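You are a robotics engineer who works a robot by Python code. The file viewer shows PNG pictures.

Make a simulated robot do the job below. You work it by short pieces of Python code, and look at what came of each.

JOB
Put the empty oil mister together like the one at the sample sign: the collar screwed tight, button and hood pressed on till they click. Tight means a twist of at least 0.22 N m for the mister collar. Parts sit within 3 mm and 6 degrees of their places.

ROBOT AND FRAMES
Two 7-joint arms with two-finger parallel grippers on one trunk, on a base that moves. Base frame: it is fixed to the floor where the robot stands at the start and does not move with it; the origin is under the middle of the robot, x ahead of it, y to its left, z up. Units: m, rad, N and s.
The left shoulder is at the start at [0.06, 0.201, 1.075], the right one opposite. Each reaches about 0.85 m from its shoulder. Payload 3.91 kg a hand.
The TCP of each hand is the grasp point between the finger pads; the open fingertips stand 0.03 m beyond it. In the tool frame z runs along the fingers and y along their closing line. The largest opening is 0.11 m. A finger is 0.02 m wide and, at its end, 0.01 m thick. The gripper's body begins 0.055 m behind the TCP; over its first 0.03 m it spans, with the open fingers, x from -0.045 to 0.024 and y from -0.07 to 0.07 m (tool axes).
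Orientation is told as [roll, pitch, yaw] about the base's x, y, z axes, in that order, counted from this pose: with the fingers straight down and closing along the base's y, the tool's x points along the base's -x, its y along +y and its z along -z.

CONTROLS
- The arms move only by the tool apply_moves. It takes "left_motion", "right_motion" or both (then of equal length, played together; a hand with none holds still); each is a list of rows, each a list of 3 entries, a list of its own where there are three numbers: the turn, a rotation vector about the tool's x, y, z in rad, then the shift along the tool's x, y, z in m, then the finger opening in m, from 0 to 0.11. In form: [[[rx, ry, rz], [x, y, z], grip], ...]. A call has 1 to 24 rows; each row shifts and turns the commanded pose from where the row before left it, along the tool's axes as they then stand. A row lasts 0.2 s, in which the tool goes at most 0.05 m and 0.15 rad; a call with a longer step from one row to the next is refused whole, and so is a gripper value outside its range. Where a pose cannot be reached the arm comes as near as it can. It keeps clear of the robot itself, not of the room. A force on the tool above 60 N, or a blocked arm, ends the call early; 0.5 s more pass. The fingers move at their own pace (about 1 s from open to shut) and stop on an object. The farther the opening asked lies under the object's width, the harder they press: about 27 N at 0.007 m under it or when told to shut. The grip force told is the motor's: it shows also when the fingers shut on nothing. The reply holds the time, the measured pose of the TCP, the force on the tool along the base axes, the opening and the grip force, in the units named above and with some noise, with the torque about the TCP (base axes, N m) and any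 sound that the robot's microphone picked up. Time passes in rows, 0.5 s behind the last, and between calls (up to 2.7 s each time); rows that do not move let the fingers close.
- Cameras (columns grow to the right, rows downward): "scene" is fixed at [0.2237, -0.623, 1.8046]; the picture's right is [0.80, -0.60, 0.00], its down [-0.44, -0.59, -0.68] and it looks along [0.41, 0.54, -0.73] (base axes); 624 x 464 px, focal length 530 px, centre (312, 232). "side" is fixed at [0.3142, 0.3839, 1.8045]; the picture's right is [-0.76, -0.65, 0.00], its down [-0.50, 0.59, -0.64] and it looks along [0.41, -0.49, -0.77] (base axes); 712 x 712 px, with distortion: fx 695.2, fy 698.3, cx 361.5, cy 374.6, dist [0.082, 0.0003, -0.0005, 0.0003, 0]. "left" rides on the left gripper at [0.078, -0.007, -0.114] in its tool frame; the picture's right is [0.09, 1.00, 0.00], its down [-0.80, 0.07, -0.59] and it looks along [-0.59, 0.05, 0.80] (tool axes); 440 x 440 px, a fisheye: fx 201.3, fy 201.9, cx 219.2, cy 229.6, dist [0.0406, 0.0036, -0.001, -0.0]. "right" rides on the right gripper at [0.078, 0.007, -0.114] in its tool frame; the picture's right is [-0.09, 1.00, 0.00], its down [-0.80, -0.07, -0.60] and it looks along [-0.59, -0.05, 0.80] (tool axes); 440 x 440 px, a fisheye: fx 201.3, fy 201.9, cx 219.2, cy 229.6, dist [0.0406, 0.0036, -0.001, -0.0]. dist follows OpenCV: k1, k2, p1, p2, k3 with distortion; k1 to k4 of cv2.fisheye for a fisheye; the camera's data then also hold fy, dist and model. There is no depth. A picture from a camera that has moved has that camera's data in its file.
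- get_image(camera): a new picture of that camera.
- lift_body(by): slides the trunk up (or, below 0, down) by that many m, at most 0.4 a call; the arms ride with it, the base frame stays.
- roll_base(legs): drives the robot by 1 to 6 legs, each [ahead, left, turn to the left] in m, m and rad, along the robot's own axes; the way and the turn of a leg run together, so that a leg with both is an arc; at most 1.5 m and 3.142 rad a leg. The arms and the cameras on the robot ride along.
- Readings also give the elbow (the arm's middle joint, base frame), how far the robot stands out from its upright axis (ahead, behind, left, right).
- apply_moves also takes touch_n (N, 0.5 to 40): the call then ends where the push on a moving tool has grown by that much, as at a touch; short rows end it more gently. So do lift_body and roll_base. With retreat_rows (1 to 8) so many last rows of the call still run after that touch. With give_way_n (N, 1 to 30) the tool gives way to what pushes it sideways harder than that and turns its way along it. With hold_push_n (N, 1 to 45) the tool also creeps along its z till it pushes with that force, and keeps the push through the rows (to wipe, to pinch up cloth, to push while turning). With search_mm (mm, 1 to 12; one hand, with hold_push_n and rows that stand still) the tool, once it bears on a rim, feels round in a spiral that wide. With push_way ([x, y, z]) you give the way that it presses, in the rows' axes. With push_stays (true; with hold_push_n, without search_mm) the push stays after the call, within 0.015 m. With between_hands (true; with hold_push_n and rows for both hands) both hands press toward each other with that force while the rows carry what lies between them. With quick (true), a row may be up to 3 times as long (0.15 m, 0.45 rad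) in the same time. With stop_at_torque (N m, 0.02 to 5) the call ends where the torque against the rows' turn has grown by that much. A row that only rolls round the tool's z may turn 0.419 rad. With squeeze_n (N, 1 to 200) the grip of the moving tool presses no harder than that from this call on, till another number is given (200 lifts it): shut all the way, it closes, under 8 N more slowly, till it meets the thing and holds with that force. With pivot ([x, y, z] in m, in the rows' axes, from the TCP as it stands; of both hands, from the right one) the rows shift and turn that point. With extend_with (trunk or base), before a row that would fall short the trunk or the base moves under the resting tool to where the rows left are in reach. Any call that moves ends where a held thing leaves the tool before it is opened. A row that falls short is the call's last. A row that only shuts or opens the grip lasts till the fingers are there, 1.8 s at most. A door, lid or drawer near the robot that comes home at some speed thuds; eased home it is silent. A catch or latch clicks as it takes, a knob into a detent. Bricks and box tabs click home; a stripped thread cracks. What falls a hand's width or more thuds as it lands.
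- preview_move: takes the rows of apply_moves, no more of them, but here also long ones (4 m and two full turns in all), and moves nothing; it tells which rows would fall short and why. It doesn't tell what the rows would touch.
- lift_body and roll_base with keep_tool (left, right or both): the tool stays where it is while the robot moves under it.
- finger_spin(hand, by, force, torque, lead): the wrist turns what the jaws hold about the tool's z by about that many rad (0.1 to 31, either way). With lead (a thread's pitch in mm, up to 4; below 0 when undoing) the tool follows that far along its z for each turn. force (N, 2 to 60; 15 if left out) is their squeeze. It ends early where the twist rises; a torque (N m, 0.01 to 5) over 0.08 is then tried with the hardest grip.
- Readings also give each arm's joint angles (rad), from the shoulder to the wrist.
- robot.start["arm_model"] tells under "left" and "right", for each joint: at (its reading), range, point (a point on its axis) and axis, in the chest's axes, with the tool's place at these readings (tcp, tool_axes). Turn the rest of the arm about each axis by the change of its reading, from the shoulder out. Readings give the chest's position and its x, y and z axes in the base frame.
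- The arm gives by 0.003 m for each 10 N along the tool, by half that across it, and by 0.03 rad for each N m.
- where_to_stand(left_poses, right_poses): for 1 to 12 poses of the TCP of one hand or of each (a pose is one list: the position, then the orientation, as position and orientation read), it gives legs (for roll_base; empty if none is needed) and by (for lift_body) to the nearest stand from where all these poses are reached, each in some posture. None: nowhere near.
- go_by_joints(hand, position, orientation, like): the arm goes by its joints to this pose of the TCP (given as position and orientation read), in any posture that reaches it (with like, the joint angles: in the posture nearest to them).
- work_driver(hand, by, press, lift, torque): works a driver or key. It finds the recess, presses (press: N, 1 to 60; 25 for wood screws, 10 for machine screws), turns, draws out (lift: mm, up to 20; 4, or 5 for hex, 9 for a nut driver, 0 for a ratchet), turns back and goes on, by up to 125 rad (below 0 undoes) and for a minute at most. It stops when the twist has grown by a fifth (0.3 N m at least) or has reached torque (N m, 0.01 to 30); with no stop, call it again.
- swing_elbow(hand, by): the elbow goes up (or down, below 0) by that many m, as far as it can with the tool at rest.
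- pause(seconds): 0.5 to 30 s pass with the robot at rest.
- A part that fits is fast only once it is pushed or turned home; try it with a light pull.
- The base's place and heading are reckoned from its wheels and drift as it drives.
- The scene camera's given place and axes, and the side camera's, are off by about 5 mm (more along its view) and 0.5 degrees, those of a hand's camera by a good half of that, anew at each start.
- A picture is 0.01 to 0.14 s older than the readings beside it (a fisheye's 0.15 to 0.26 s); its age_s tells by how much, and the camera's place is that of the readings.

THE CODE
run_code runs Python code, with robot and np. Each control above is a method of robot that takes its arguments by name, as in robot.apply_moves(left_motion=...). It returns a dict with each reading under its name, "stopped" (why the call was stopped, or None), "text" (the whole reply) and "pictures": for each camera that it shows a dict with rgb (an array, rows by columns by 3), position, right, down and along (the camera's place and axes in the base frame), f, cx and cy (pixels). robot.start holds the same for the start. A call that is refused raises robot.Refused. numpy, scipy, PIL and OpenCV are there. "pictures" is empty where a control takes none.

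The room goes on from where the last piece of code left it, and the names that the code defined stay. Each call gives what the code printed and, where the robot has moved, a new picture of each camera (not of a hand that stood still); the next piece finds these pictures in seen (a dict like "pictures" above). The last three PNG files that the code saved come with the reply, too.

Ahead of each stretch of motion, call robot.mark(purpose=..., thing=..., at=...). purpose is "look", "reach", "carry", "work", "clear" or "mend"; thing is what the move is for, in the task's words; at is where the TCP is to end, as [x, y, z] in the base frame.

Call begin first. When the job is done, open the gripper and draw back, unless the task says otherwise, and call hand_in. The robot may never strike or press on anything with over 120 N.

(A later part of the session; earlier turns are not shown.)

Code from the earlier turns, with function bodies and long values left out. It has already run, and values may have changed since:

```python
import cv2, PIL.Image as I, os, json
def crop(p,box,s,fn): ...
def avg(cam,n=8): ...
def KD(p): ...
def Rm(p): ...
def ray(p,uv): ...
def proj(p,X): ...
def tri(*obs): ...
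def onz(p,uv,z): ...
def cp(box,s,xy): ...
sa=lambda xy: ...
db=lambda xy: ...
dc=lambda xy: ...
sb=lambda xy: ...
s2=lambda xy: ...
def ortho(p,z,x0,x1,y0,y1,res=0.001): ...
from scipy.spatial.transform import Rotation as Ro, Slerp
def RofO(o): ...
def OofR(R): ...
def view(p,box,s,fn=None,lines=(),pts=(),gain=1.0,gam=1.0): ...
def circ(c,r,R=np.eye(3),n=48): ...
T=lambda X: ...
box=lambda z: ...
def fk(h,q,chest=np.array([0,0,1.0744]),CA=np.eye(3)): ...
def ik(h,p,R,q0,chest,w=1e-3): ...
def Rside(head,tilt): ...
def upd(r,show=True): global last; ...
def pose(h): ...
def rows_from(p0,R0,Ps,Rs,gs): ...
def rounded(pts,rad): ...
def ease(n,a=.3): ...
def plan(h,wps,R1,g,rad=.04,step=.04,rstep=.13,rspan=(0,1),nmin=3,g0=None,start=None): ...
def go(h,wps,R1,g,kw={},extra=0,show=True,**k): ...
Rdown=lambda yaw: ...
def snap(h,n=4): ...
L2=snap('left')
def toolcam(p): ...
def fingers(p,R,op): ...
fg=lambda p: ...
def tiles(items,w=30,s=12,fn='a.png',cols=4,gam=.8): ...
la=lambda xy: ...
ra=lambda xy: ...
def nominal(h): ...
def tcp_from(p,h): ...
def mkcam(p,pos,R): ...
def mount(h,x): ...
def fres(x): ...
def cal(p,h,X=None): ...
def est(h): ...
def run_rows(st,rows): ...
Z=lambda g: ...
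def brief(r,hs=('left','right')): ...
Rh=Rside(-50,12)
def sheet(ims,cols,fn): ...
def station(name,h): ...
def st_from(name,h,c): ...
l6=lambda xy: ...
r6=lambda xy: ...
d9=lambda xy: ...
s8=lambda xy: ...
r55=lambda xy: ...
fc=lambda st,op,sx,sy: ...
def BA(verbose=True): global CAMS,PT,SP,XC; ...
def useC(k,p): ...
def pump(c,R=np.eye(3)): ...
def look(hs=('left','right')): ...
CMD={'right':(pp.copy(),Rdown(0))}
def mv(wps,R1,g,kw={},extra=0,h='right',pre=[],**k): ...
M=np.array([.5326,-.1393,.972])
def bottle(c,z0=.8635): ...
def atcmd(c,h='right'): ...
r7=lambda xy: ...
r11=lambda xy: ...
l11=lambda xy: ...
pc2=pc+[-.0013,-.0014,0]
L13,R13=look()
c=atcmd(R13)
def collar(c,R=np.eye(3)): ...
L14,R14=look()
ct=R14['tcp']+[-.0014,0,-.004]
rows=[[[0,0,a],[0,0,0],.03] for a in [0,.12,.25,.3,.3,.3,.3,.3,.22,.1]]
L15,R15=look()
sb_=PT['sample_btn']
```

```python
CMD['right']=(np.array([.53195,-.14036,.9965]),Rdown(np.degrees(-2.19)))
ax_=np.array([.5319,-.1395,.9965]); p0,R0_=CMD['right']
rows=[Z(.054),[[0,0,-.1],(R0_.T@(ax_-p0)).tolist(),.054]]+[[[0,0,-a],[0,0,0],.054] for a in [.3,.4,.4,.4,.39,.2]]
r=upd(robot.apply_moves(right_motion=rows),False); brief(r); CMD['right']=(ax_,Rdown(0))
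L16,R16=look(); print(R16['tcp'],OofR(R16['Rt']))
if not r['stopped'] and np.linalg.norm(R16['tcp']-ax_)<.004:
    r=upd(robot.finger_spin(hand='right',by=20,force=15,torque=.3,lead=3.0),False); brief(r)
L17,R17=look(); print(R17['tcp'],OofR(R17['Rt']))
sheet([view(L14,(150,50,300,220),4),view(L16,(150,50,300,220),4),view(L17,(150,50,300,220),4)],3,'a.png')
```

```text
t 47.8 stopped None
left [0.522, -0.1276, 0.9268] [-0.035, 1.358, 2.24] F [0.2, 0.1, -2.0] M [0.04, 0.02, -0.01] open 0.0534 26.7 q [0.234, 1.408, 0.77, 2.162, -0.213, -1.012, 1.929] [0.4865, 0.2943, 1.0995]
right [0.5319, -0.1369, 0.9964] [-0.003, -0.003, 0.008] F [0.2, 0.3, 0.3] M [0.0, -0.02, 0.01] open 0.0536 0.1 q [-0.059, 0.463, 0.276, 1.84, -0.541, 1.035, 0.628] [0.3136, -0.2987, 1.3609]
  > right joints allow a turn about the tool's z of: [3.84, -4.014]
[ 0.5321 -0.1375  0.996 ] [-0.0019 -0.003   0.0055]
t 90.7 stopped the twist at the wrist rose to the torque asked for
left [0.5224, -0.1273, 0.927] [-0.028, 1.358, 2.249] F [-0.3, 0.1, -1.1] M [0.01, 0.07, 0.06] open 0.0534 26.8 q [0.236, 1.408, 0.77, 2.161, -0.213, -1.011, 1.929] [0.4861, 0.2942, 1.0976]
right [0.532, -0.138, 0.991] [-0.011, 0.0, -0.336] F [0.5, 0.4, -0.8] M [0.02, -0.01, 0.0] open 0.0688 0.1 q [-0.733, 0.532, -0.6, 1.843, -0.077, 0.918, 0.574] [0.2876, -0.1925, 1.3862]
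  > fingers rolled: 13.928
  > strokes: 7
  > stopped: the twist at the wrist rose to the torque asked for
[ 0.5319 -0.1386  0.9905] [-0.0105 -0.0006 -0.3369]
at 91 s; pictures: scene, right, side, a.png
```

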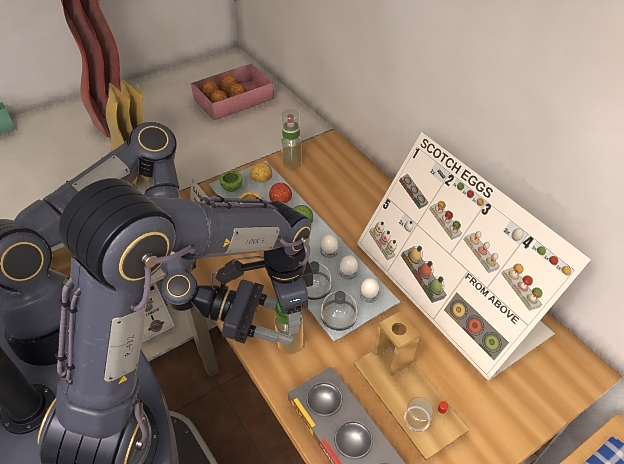

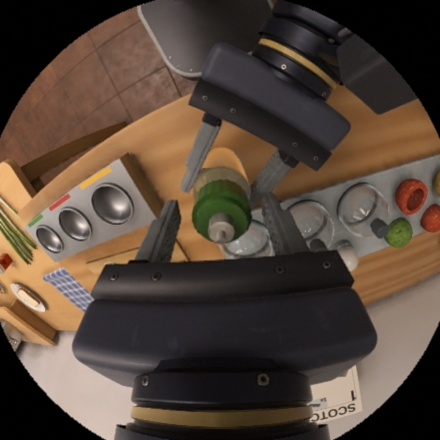

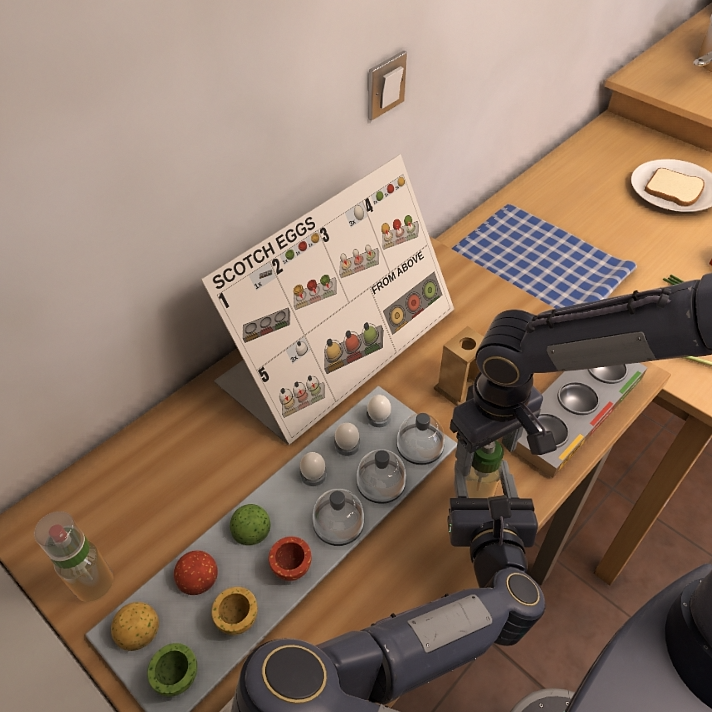

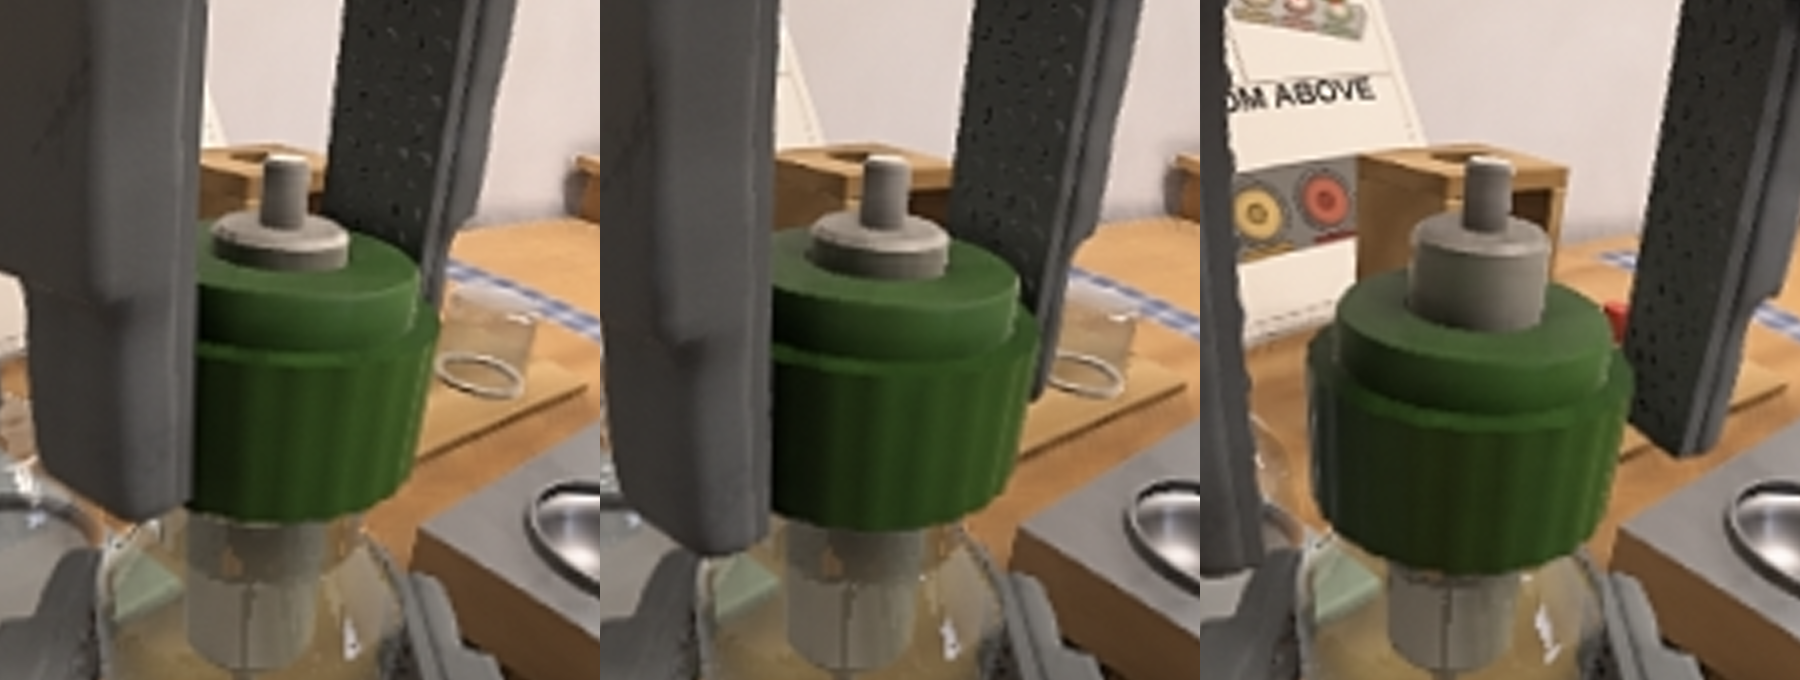

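```python
CMD['right']=(np.array([.5319,-.1388,.990]),RofO([-.005,-.001,-.337]))
pb=np.array([.6724,-.4227,.9005])
robot.mark(purpose='reach',thing='mister button',at=pb.tolist())
r=mv([[.5319,-.1388,1.07],[pb[0]-.005,pb[1],1.05],pb],Rdown(-16),.034,rad=[.03,.07],step=.04)
L18,R18=look(); print(R18['tcp'],OofR(R18['Rt'])); D18=snap('side'); S18=snap('scene'); c=atcmd(R18)
def button(c,R=np.eye(3)): return [circ(np.array(c)+R@[0,0,z],r,R) for z,r in[(0,.008),(-.017,.008)]]
bt=button(PT['button_top'])
sheet([view(c,(175,150,270,265),6,None,bt+fg(c),gam=.7),view(useC('S',S18),(410,370,470,439),10,None,bt+fg(c)),view(useC('D',D18),(475,295,535,364),10,None,bt+fg(c))],3,'a.png')
```

```text
t 92.0 stopped stopped in row 5 (right hand): the held thing left the tool; the commanded pose is now the measured one
left [0.5224, -0.1279, 0.926] [-0.034, 1.356, 2.244] F [0.4, 0.0, -1.6] M [0.04, 0.04, -0.02] open 0.0531 27.4 q [0.236, 1.41, 0.77, 2.161, -0.215, -1.011, 1.929] [0.4878, 0.2939, 1.0999]
right [0.5535, -0.1799, 1.0661] [0.0, 0.001, -0.327] F [-0.3, 0.1, -0.3] M [-0.01, 0.01, 0.04] open 0.0339 0.1 q [-0.698, 0.417, -0.627, 1.669, -0.117, 1.171, 0.483] [0.2689, -0.2247, 1.3907]
  > right joints allow a turn about the tool's z of: [3.491, -3.665]
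  > stopped in row 5 (right hand): the held thing left the tool; the commanded pose is now the measured one
[ 0.5532 -0.1802  1.0664] [ 0.0017  0.0018 -0.3283]
at 92 s; pictures: scene, right, side, a.png
```

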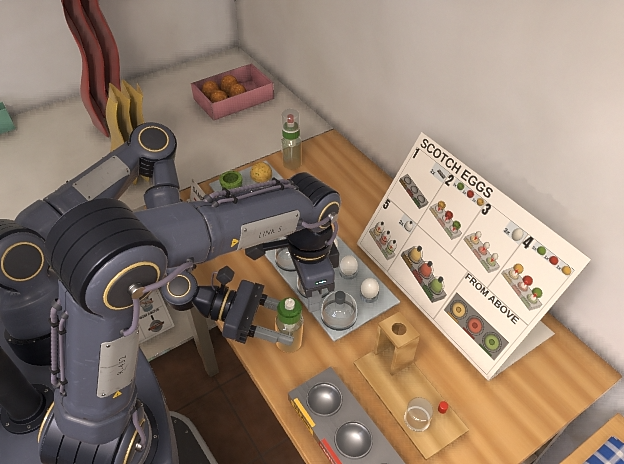

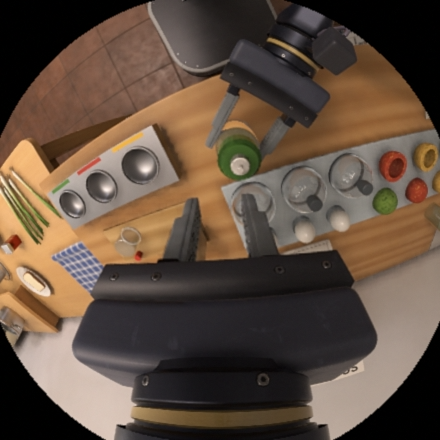

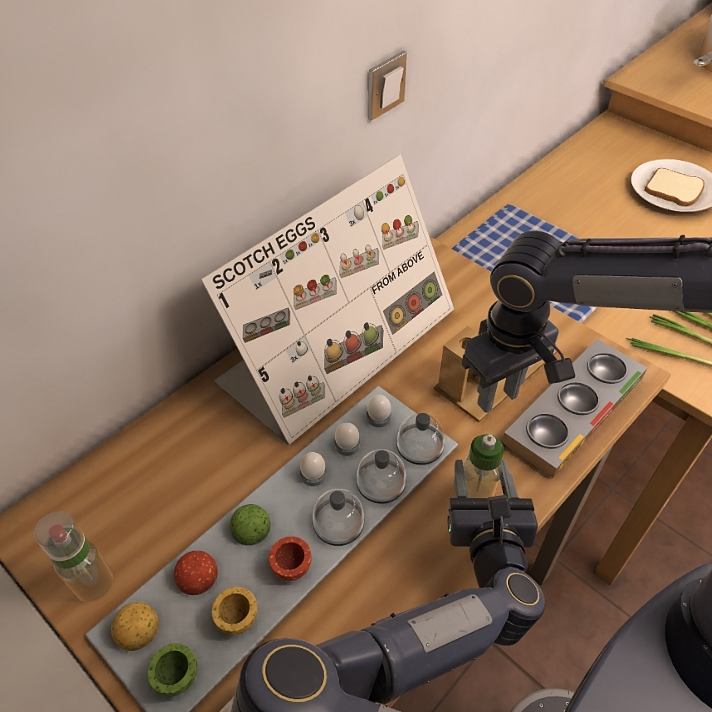

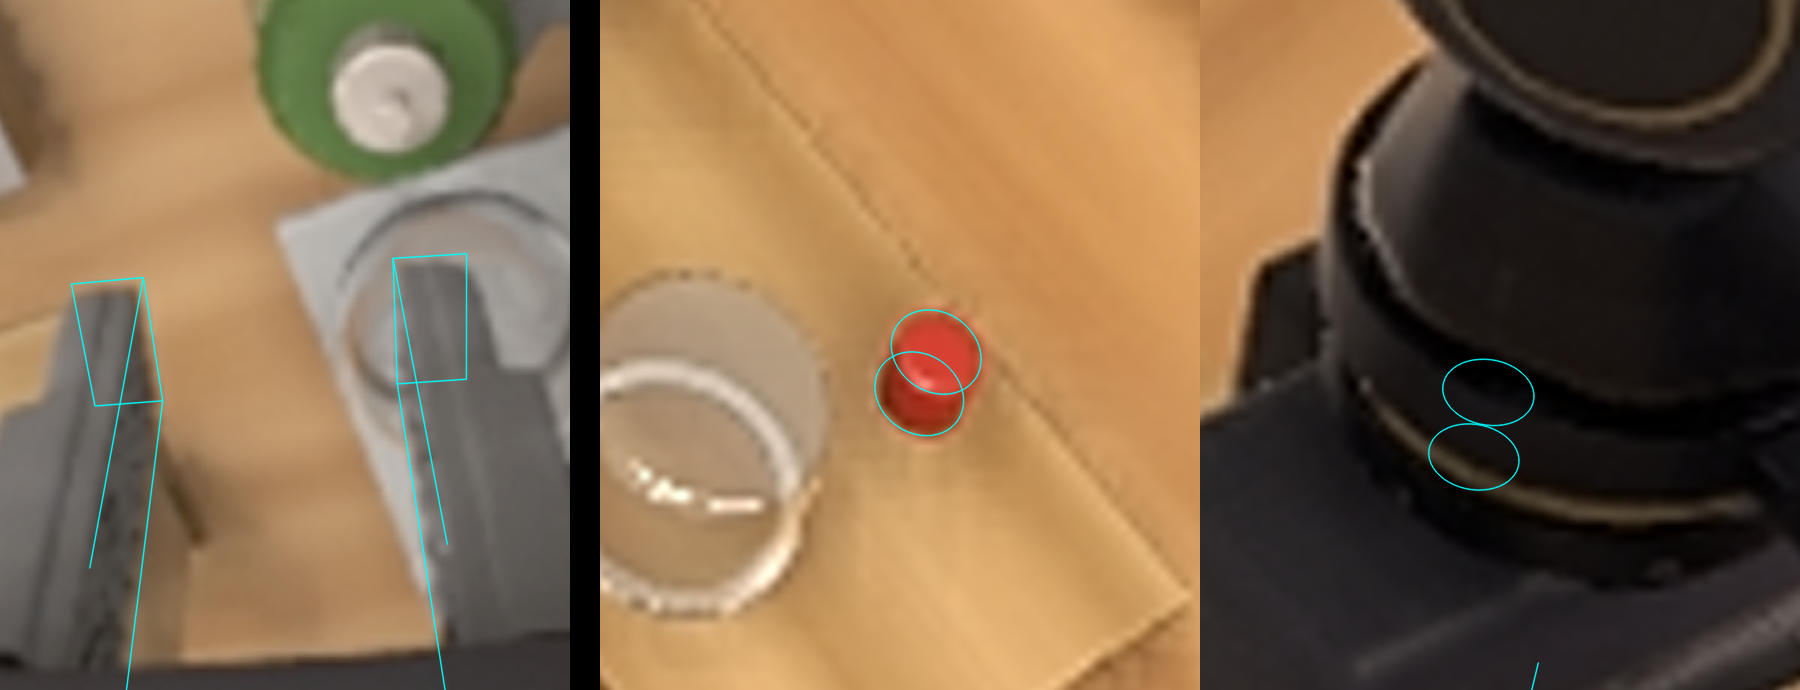

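```python
sheet([view(L17,(150,70,290,240),5,gam=.7),view(L18,(150,70,290,240),5,gam=.7)],2,'a.png')
g=lambda p,b:cv2.cvtColor(p['rgb'][b[1]:b[3],b[0]:b[2]],cv2.COLOR_RGB2GRAY).astype(np.float32)
for n,b in[('head',(203,85,237,135)),('ribs',(185,155,245,200)),('bottle',(180,195,250,245)),('tray',(280,150,360,220))]:
    print(n,cv2.phaseCorrelate(g(L17,b),g(L18,b),cv2.createHanningWindow((b[2]-b[0],b[3]-b[1]),cv2.CV_32F)))
sheet([view(R18,(210,130,270,190),10),view(S18,(265,290,315,355),9.2),view(D18,(460,425,515,490),9.2)],3,'b.png')
```

```text
head ((1.8268944230736643, -6.37784277876823), 0.3629964235093858)
ribs ((0.08360590145467128, -7.298344168229438), 0.5942445998721653)
bottle ((-0.13152505771238054, -3.4916320850216493), 0.4878944905598958)
tray ((0.0772734806851787, -0.7028360256301767), 0.9322136839230856)
at 92 s; pictures: a.png, b.png
```

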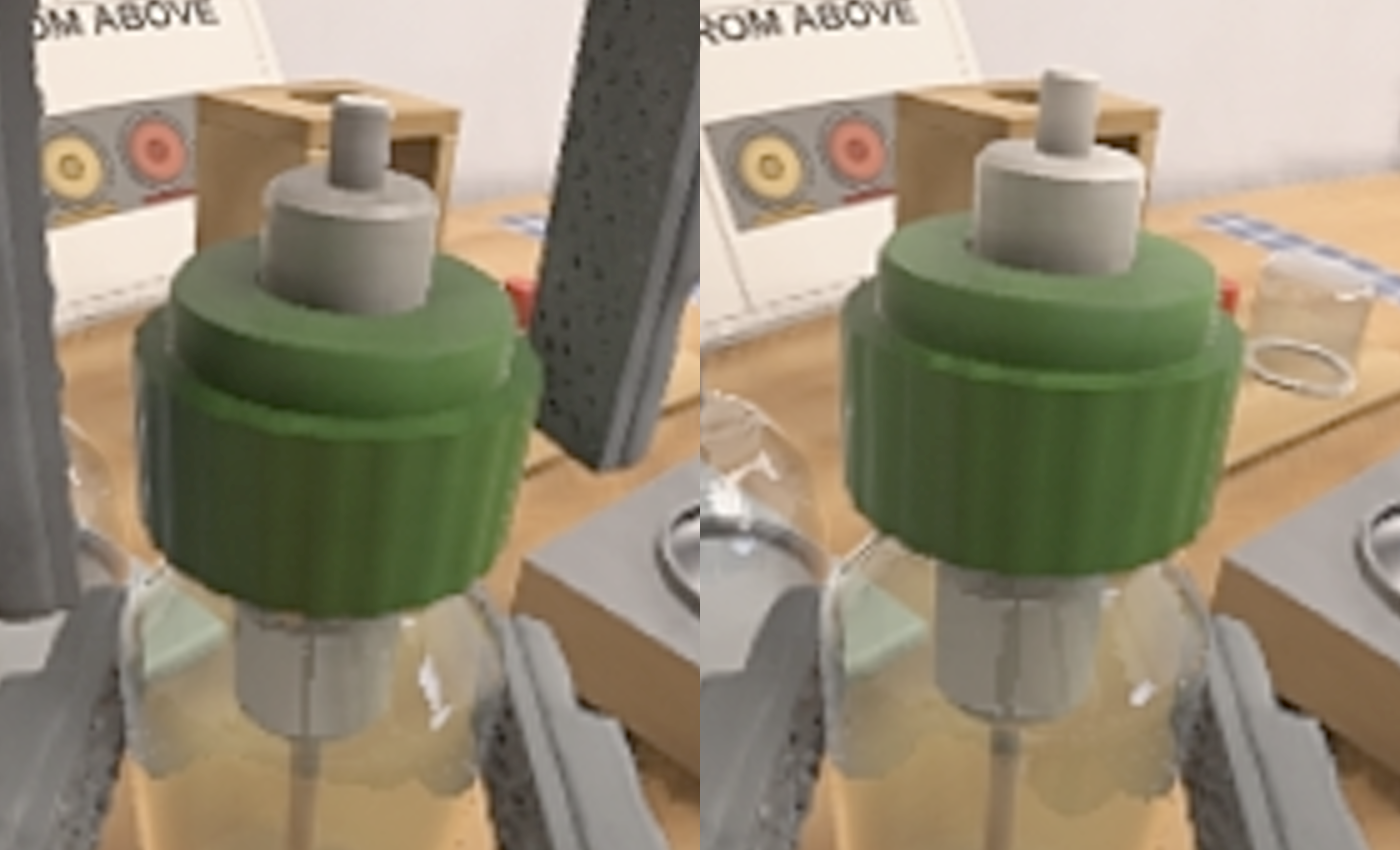

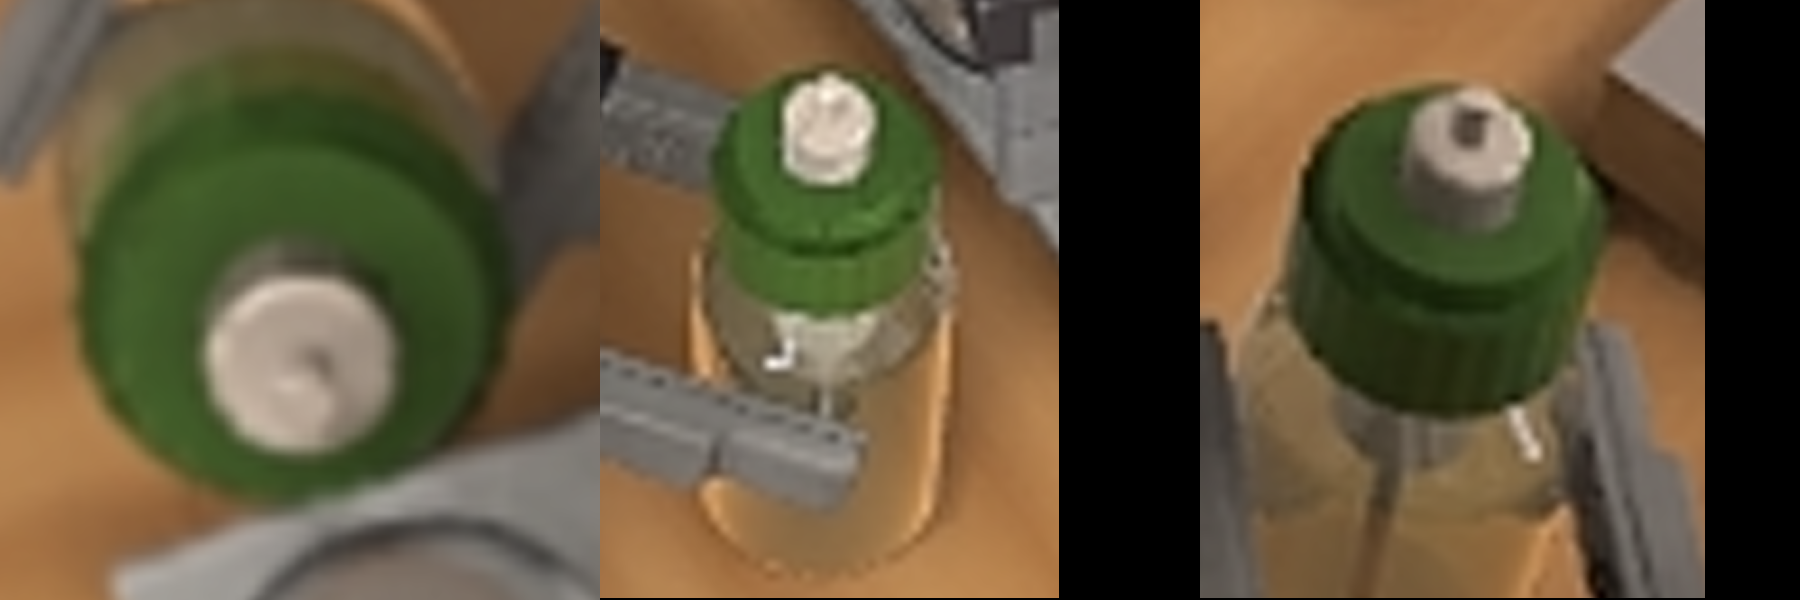

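```python
la17=lambda xy:cp((150,70),5,xy); la18=lambda xy:cp((150,70),5,(xy[0]-700,xy[1]))
rr18=lambda xy:cp((210,130),10,xy); ss18=lambda xy:cp((265,290),9.2,(xy[0]-600,xy[1])); dd18=lambda xy:cp((460,425),9.2,(xy[0]-1200,xy[1]))
cS,cD=useC('S',S18),useC('D',D18)
print('stem',tri((L18,la18((1072,74))),(R18,rr18((304,396))),(cS,ss18((829,83))),(cD,dd18((1476,97)))))
print('head',tri((L18,la18((1061,159))),(R18,rr18((301,364))),(cS,ss18((830,118))),(cD,dd18((1472,138)))))
print('before stem',tri((L17,la17((362,101))),(R17,(221.5,238))))
def misterL(top,R):
    return [circ(top+R@[0,0,z],r,R) for z,r in[(0,.009),(-.011,.0187),(-.0185,.0222),(-.041,.0222),(-.059,.0268),(-.134,.0268)]]+[np.array([top+R@[0,0,.01],top+R@[0,0,-.06],top+R@[0,0,-.122]])]
top=tri((L18,la18((1061,159))),(R18,rr18((301,364))),(cS,ss18((830,118))),(cD,dd18((1472,138))))[0]
ln=misterL(top,np.eye(3))
sheet([view(L18,(160,70,280,255),4.3,None,ln,gam=.7),view(cS,(265,290,315,358),11.7,None,ln),view(R18,(210,115,270,190),10,None,ln)],3,'a.png')
```

```text
stem (array([ 0.5369, -0.147 ,  1.0087]), [np.float64(0.0012391498773953724), np.float64(0.008599562326944187), np.float64(0.005037081994547477), np.float64(0.004193616104792159)])
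head (array([ 0.5368, -0.147 ,  0.9985]), [np.float64(0.001393778743542252), np.float64(0.008495424193415662), np.float64(0.004603176600899787), np.float64(0.004425608617365217)])
before stem (array([ 0.5304, -0.1369,  1.0069]), [np.float64(0.00010561494576837995), np.float64(0.00010561494576829381)])
at 92 s; pictures: a.png
```

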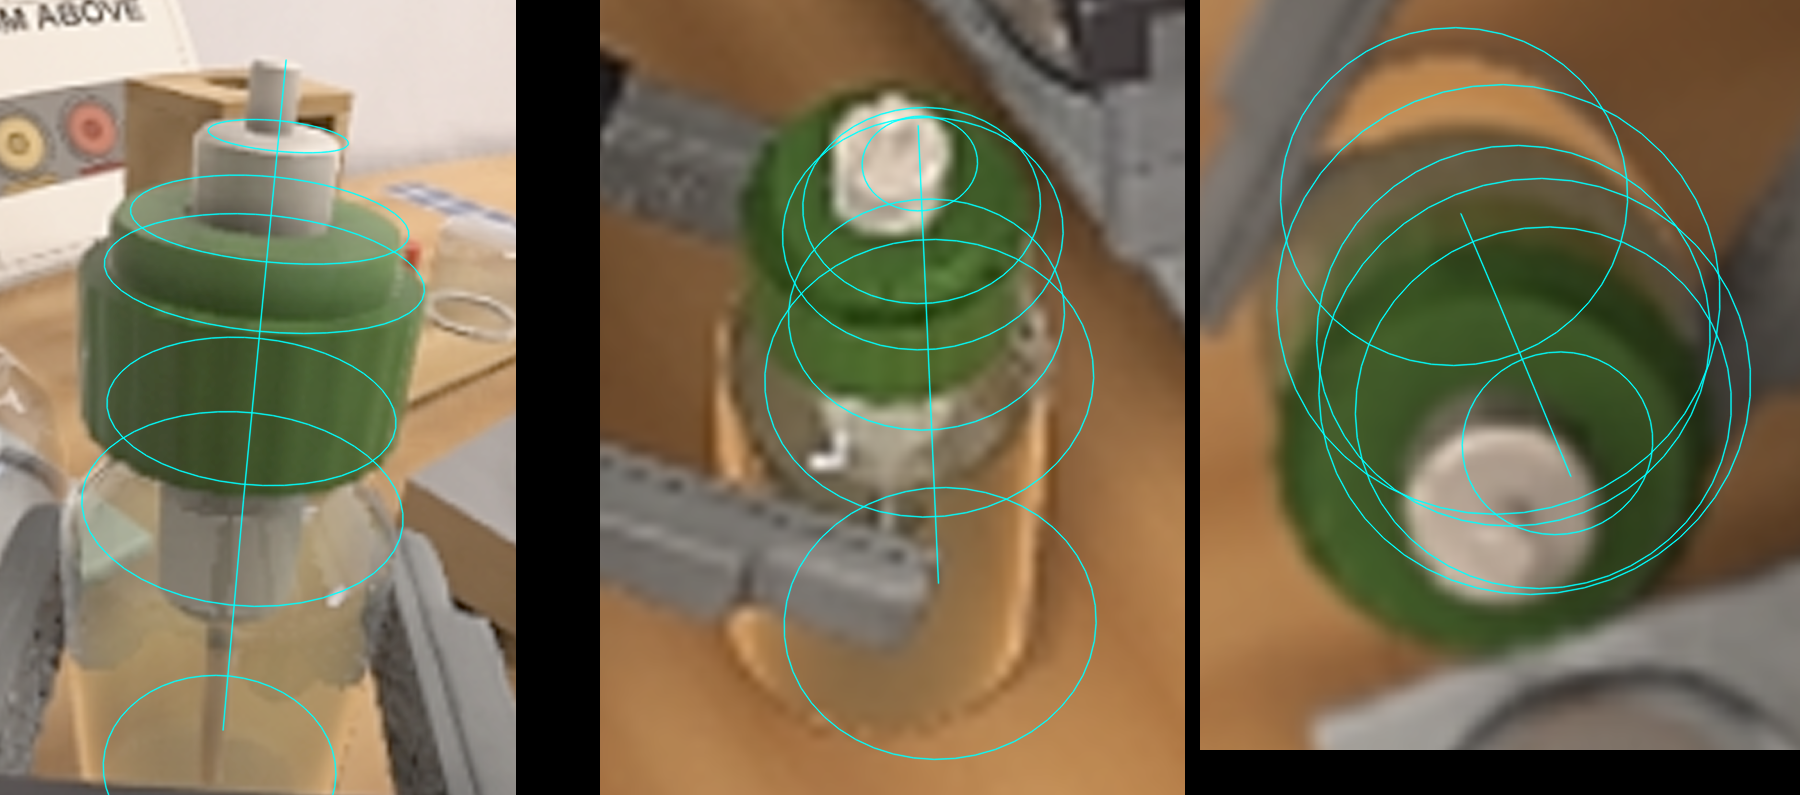

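```python
print('stem',tri((L18,la18((1072,74))),(cS,ss18((829,83))),(cD,dd18((1476,97)))))
top,e=tri((L18,la18((1061,159))),(cS,ss18((830,118))),(cD,dd18((1472,138)))); print(top,e)
ims=[]
for t in (0,3,6):
    Rb=Ro.from_rotvec(-Rh[:,1]*np.radians(t)).as_matrix(); print(Rb[:,2]); ln=misterL(top,Rb)
    ims+=[view(L18,(160,70,280,255),3.8,None,ln,gam=.7),view(cS,(265,290,315,358),10,None,ln)]
sheet(ims[0::2]+ims[1::2],3,'a.png')
```

```text
stem (array([ 0.5347, -0.1423,  1.0089]), [np.float64(0.0004916976396092137), np.float64(0.0007163563383705906), np.float64(0.0002589692139369021)])
[ 0.5343 -0.1426  0.999 ] [np.float64(0.0004779205863261216), np.float64(0.00042612100853924603), np.float64(0.0007087868941053738)]
[ 0. -0.  1.]
[ 0.0336 -0.0401  0.9986]
[ 0.0672 -0.0801  0.9945]
at 92 s; pictures: a.png
```

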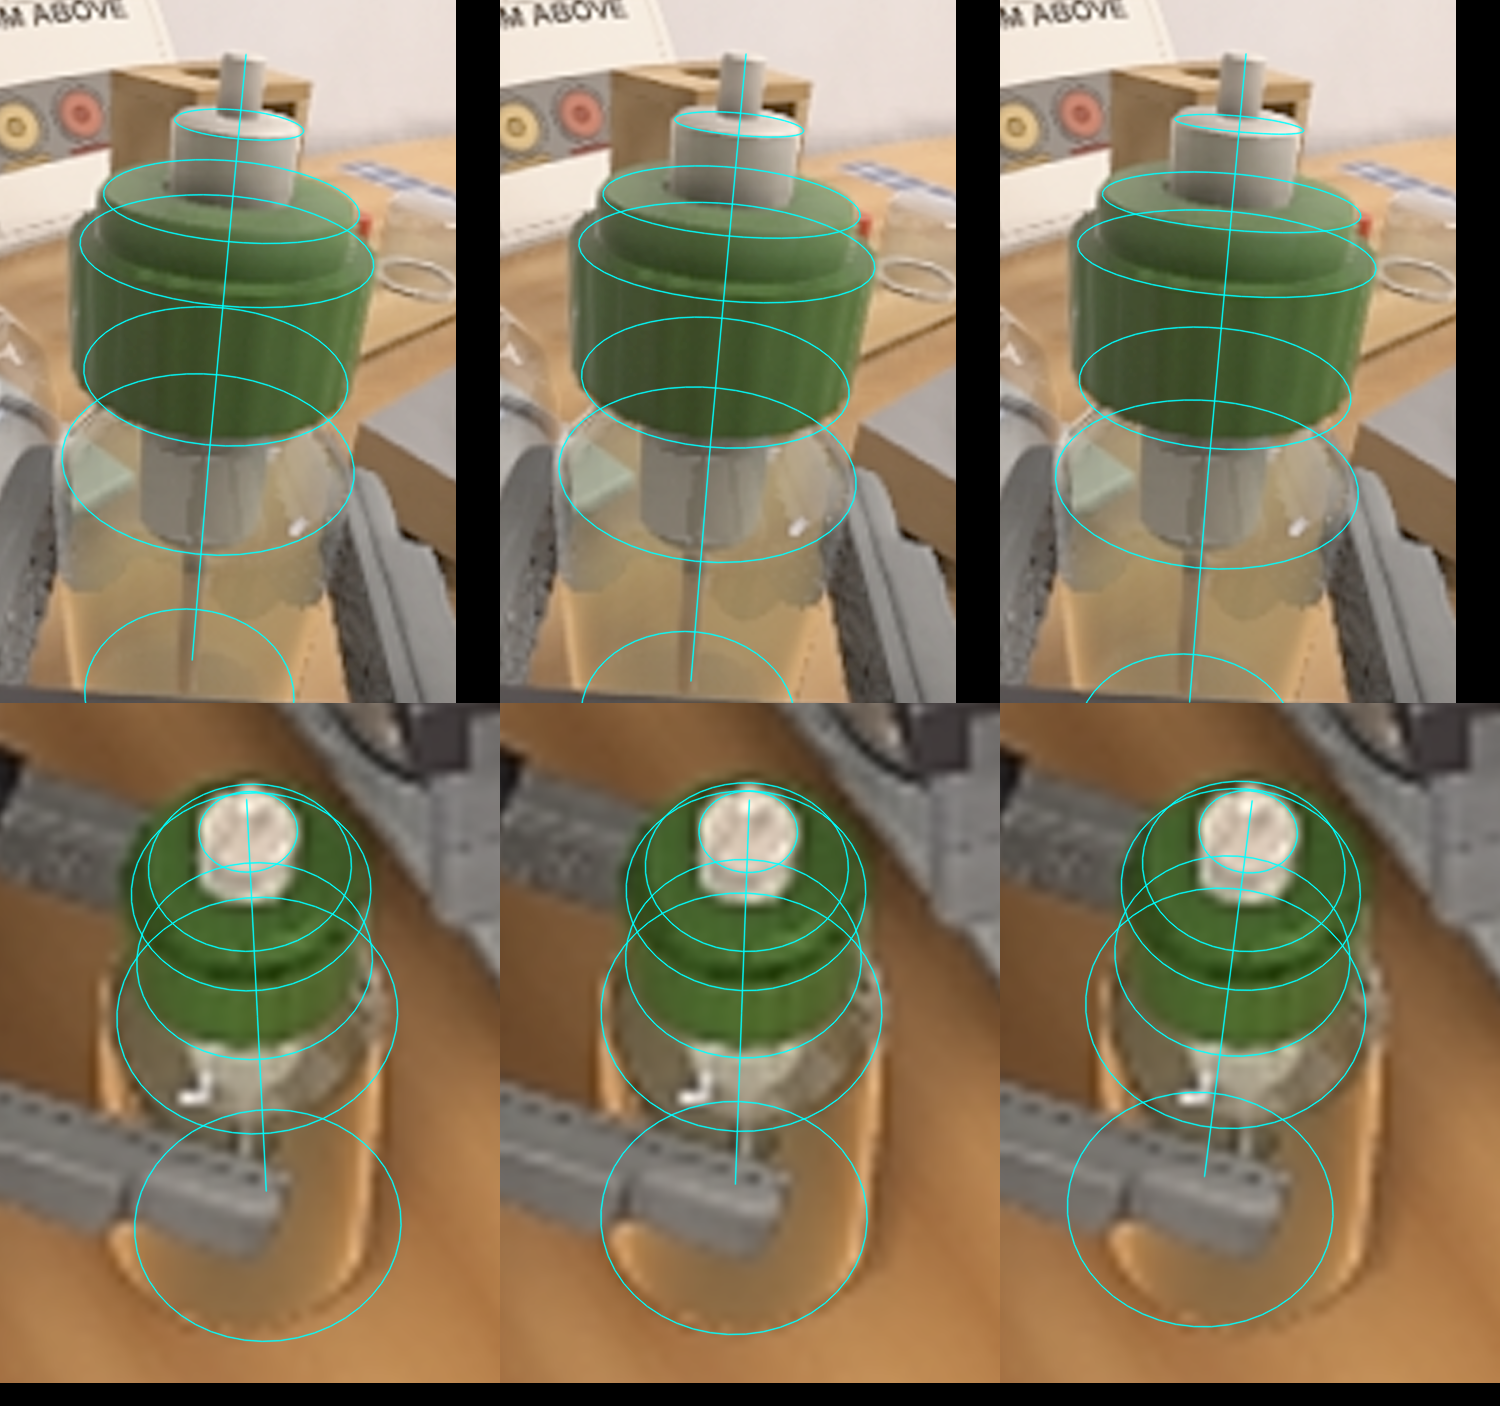

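```python
robot.mark(purpose='mend',thing='empty oil mister bottle',at=[.5225,-.128,.9265])
r=upd(robot.apply_moves(left_motion=[Z(.061),Z(.061),Z(.061),Z(.04)]),False); brief(r)
CMD['right']=est('right'); print(CMD['right'][0])
robot.mark(purpose='reach',thing='mister button',at=pb.tolist())
r=mv([[pb[0]-.005,pb[1],1.05],pb],Rdown(-16),.034,rad=[.07],step=.04)
L19,R19=look(); print(R19['tcp'],OofR(R19['Rt'])); D19=snap('side'); S19=snap('scene'); c=atcmd(R19)
sheet([view(c,(175,150,270,265),6,None,bt+fg(c),gam=.7),view(useC('S',S19),(410,370,470,439),10,None,bt+fg(c)),view(useC('D',D19),(475,295,535,364),10,None,bt+fg(c))],3,'a.png')
sheet([view(L17,(150,70,290,240),5,gam=.7),view(L19,(150,70,290,240),5,gam=.7)],2,'b.png')
```

```text
t 93.4 stopped None
left [0.5219, -0.1267, 0.9281] [-0.025, 1.357, 2.249] F [-0.4, -0.3, 1.8] M [0.01, -0.01, 0.0] open 0.0531 27.1 q [0.237, 1.41, 0.77, 2.161, -0.216, -1.009, 1.93] [0.4878, 0.2939, 1.0999]
right [0.5526, -0.1791, 1.0667] [-0.002, 0.0, -0.327] F [-0.3, 0.2, 0.0] M [0.03, -0.01, 0.0] open 0.0339 0.0 q [-0.7, 0.417, -0.628, 1.669, -0.119, 1.169, 0.487] [0.2689, -0.2247, 1.3907]
  > left joints allow a turn about the tool's z of: [5.061, -2.094]
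[ 0.5526 -0.1795  1.0663]
t 97.1 stopped None
left [0.5218, -0.1265, 0.9281] [-0.025, 1.357, 2.249] F [-0.3, 1.1, 4.1] M [-0.01, 0.01, -0.02] open 0.0531 26.8 q [0.239, 1.41, 0.768, 2.162, -0.218, -1.011, 1.93] [0.4878, 0.2939, 1.0999]
right [0.6725, -0.4228, 0.9012] [0.005, 0.003, -0.28] F [-0.6, -0.6, 0.1] M [0.0, 0.03, 0.01] open 0.0339 0.0 q [0.103, 0.916, -0.548, 1.087, 0.127, 1.065, -0.201] [0.4287, -0.2987, 1.2575]
  > right joints allow a turn about the tool's z of: [3.491, -3.142]
[ 0.6728 -0.4227  0.9008] [ 0.0035  0.0024 -0.2817]
at 97 s; pictures: scene, right, side, a.png, b.png
```

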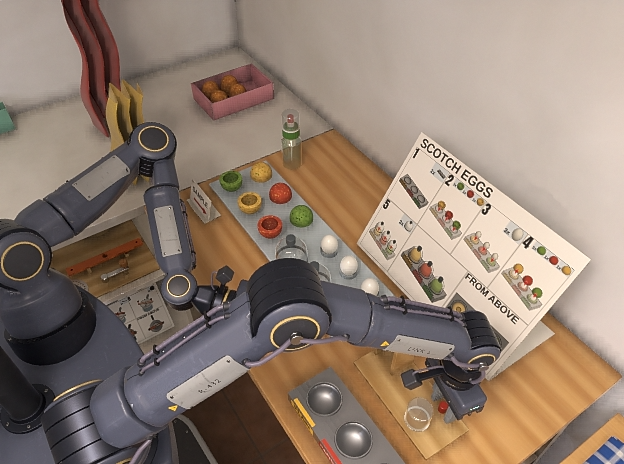

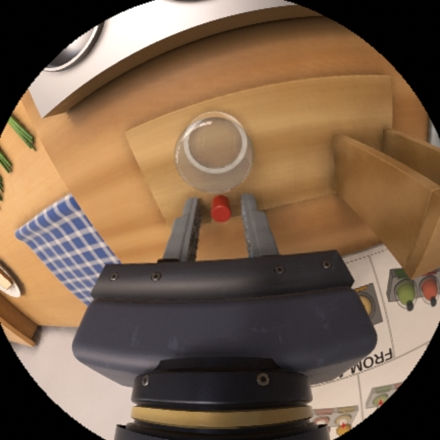

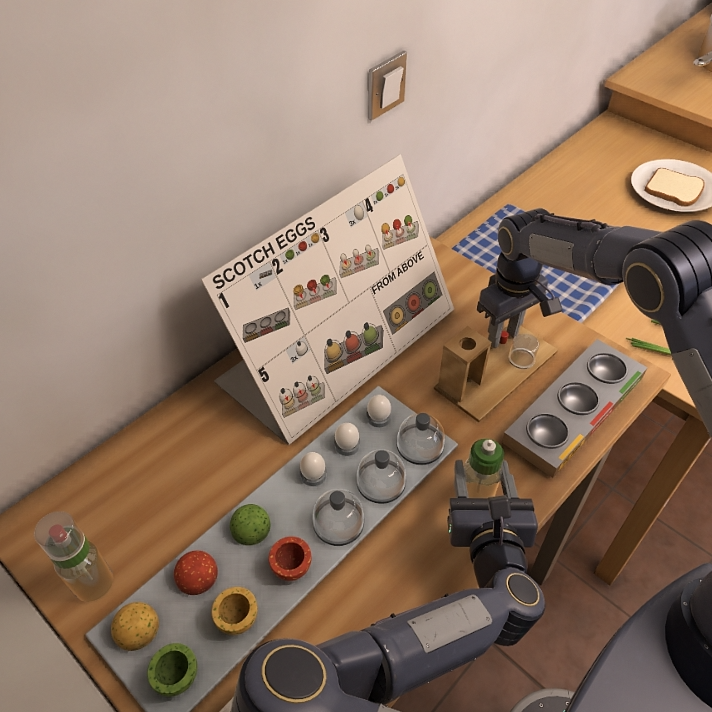

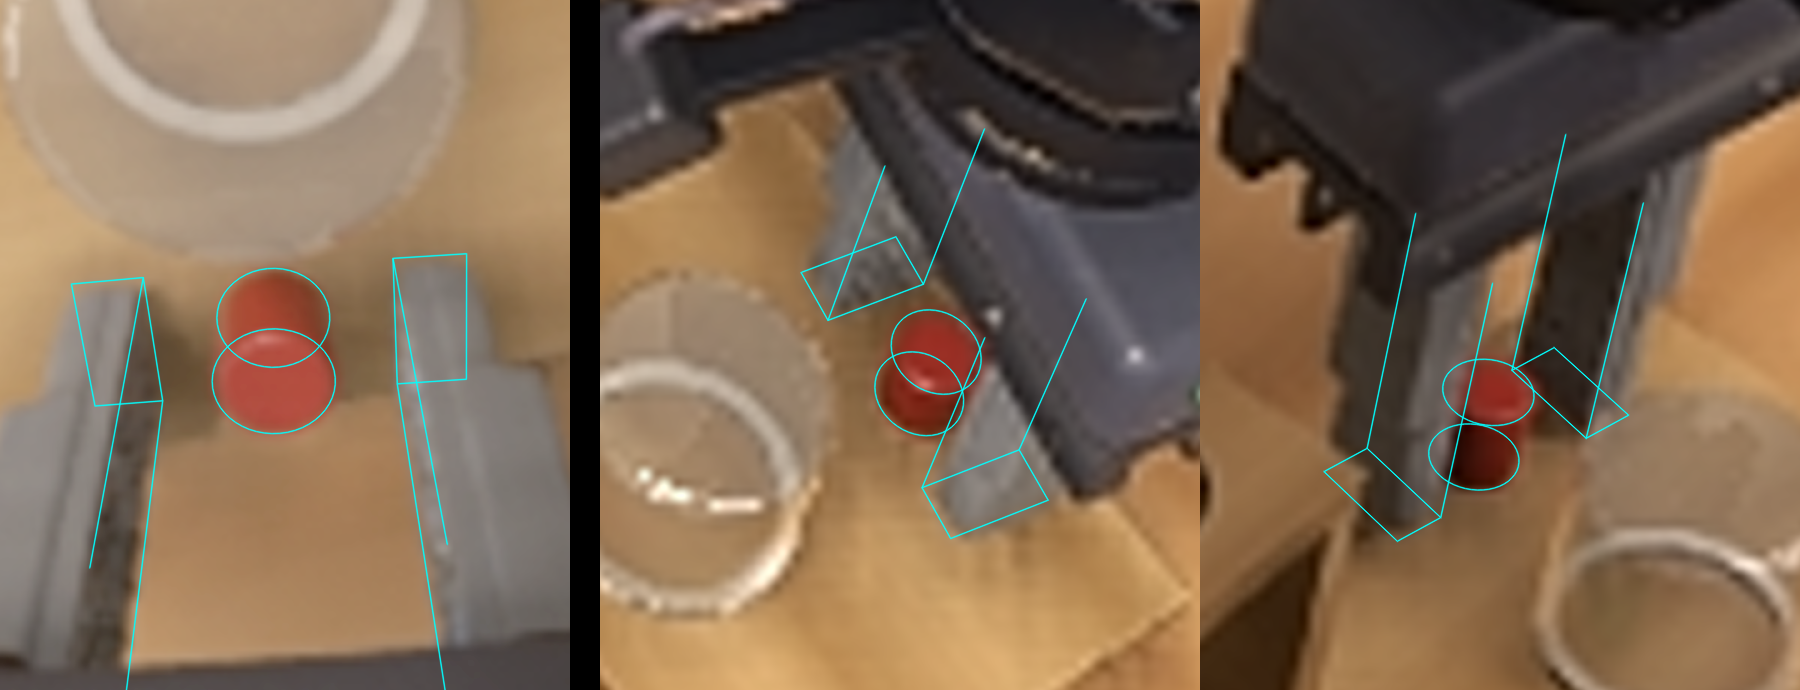

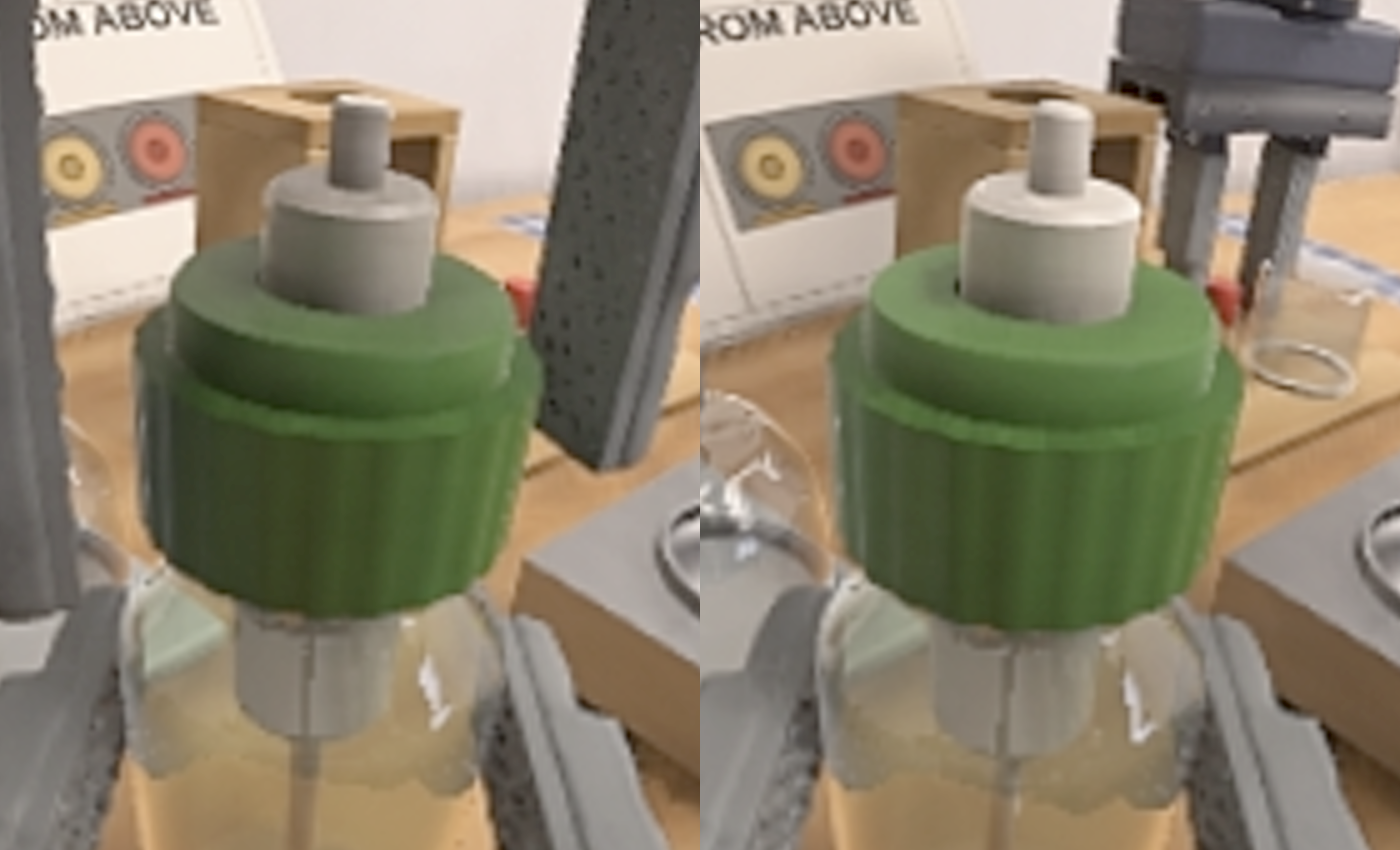

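```python
r=upd(robot.apply_moves(right_motion=[Z(0.0)]),False); brief(r,['right'])
assert .011<r['right_opening']<.019
R20,=look(['right'])
ST0=np.array([.5300,-.1372,1.0465])
robot.mark(purpose='carry',thing='mister button',at=[.530,-.1372,1.033])
r=mv([pb+[0,-.003,.17],ST0+[0,0,.025],ST0],Rdown(15),0.0,rad=[.07,.025],step=.04,rspan=(.2,.9))
L21,R21=look(); print(R21['tcp'],OofR(R21['Rt'])); D21=snap('side'); S21=snap('scene'); c=atcmd(R21)
bt=button(ST0+[0,0,-.0166])
view(L21,(170,20,280,150),8,'a.png',bt,gam=.7)
sheet([view(R20,(195,170,250,235),12,None,gam=.6),view(c,(195,170,250,235),12,None,bt,gam=.6)],2,'b.png')
sheet([view(S21,(270,280,310,325),14),view(D21,(470,420,510,465),14),view(D19,(470,420,510,465),14)],3,'c.png')
```

```text
t 97.9 stopped None
right [0.6728, -0.4226, 0.9013] [0.005, 0.004, -0.28] F [0.0, -0.3, 0.7] M [0.01, 0.0, 0.01] open 0.0149 27.0 q [0.103, 0.918, -0.548, 1.086, 0.127, 1.068, -0.201] [0.4287, -0.2987, 1.2575]
  > right joints allow a turn about the tool's z of: [3.491, -3.142]
t 101.5 stopped None
left [0.5218, -0.1266, 0.9281] [-0.025, 1.358, 2.252] F [-0.1, -0.8, 3.6] M [-0.01, -0.01, 0.0] open 0.0531 26.8 q [0.237, 1.408, 0.771, 2.161, -0.215, -1.009, 1.93] [0.4878, 0.2939, 1.0999]
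right [0.5301, -0.135, 1.0484] [0.005, -0.001, 0.258] F [0.8, 0.0, -0.5] M [0.01, 0.01, 0.03] open 0.0148 26.4 q [-0.675, 0.403, -0.45, 1.765, -0.183, 1.103, 0.08] [0.2661, -0.2301, 1.3931]
  > right joints allow a turn about the tool's z of: [4.014, -3.316]
[ 0.5307 -0.1352  1.0477] [ 0.0057 -0.0006  0.2589]
at 102 s; pictures: scene, right, side, a.png, b.png, c.png
```

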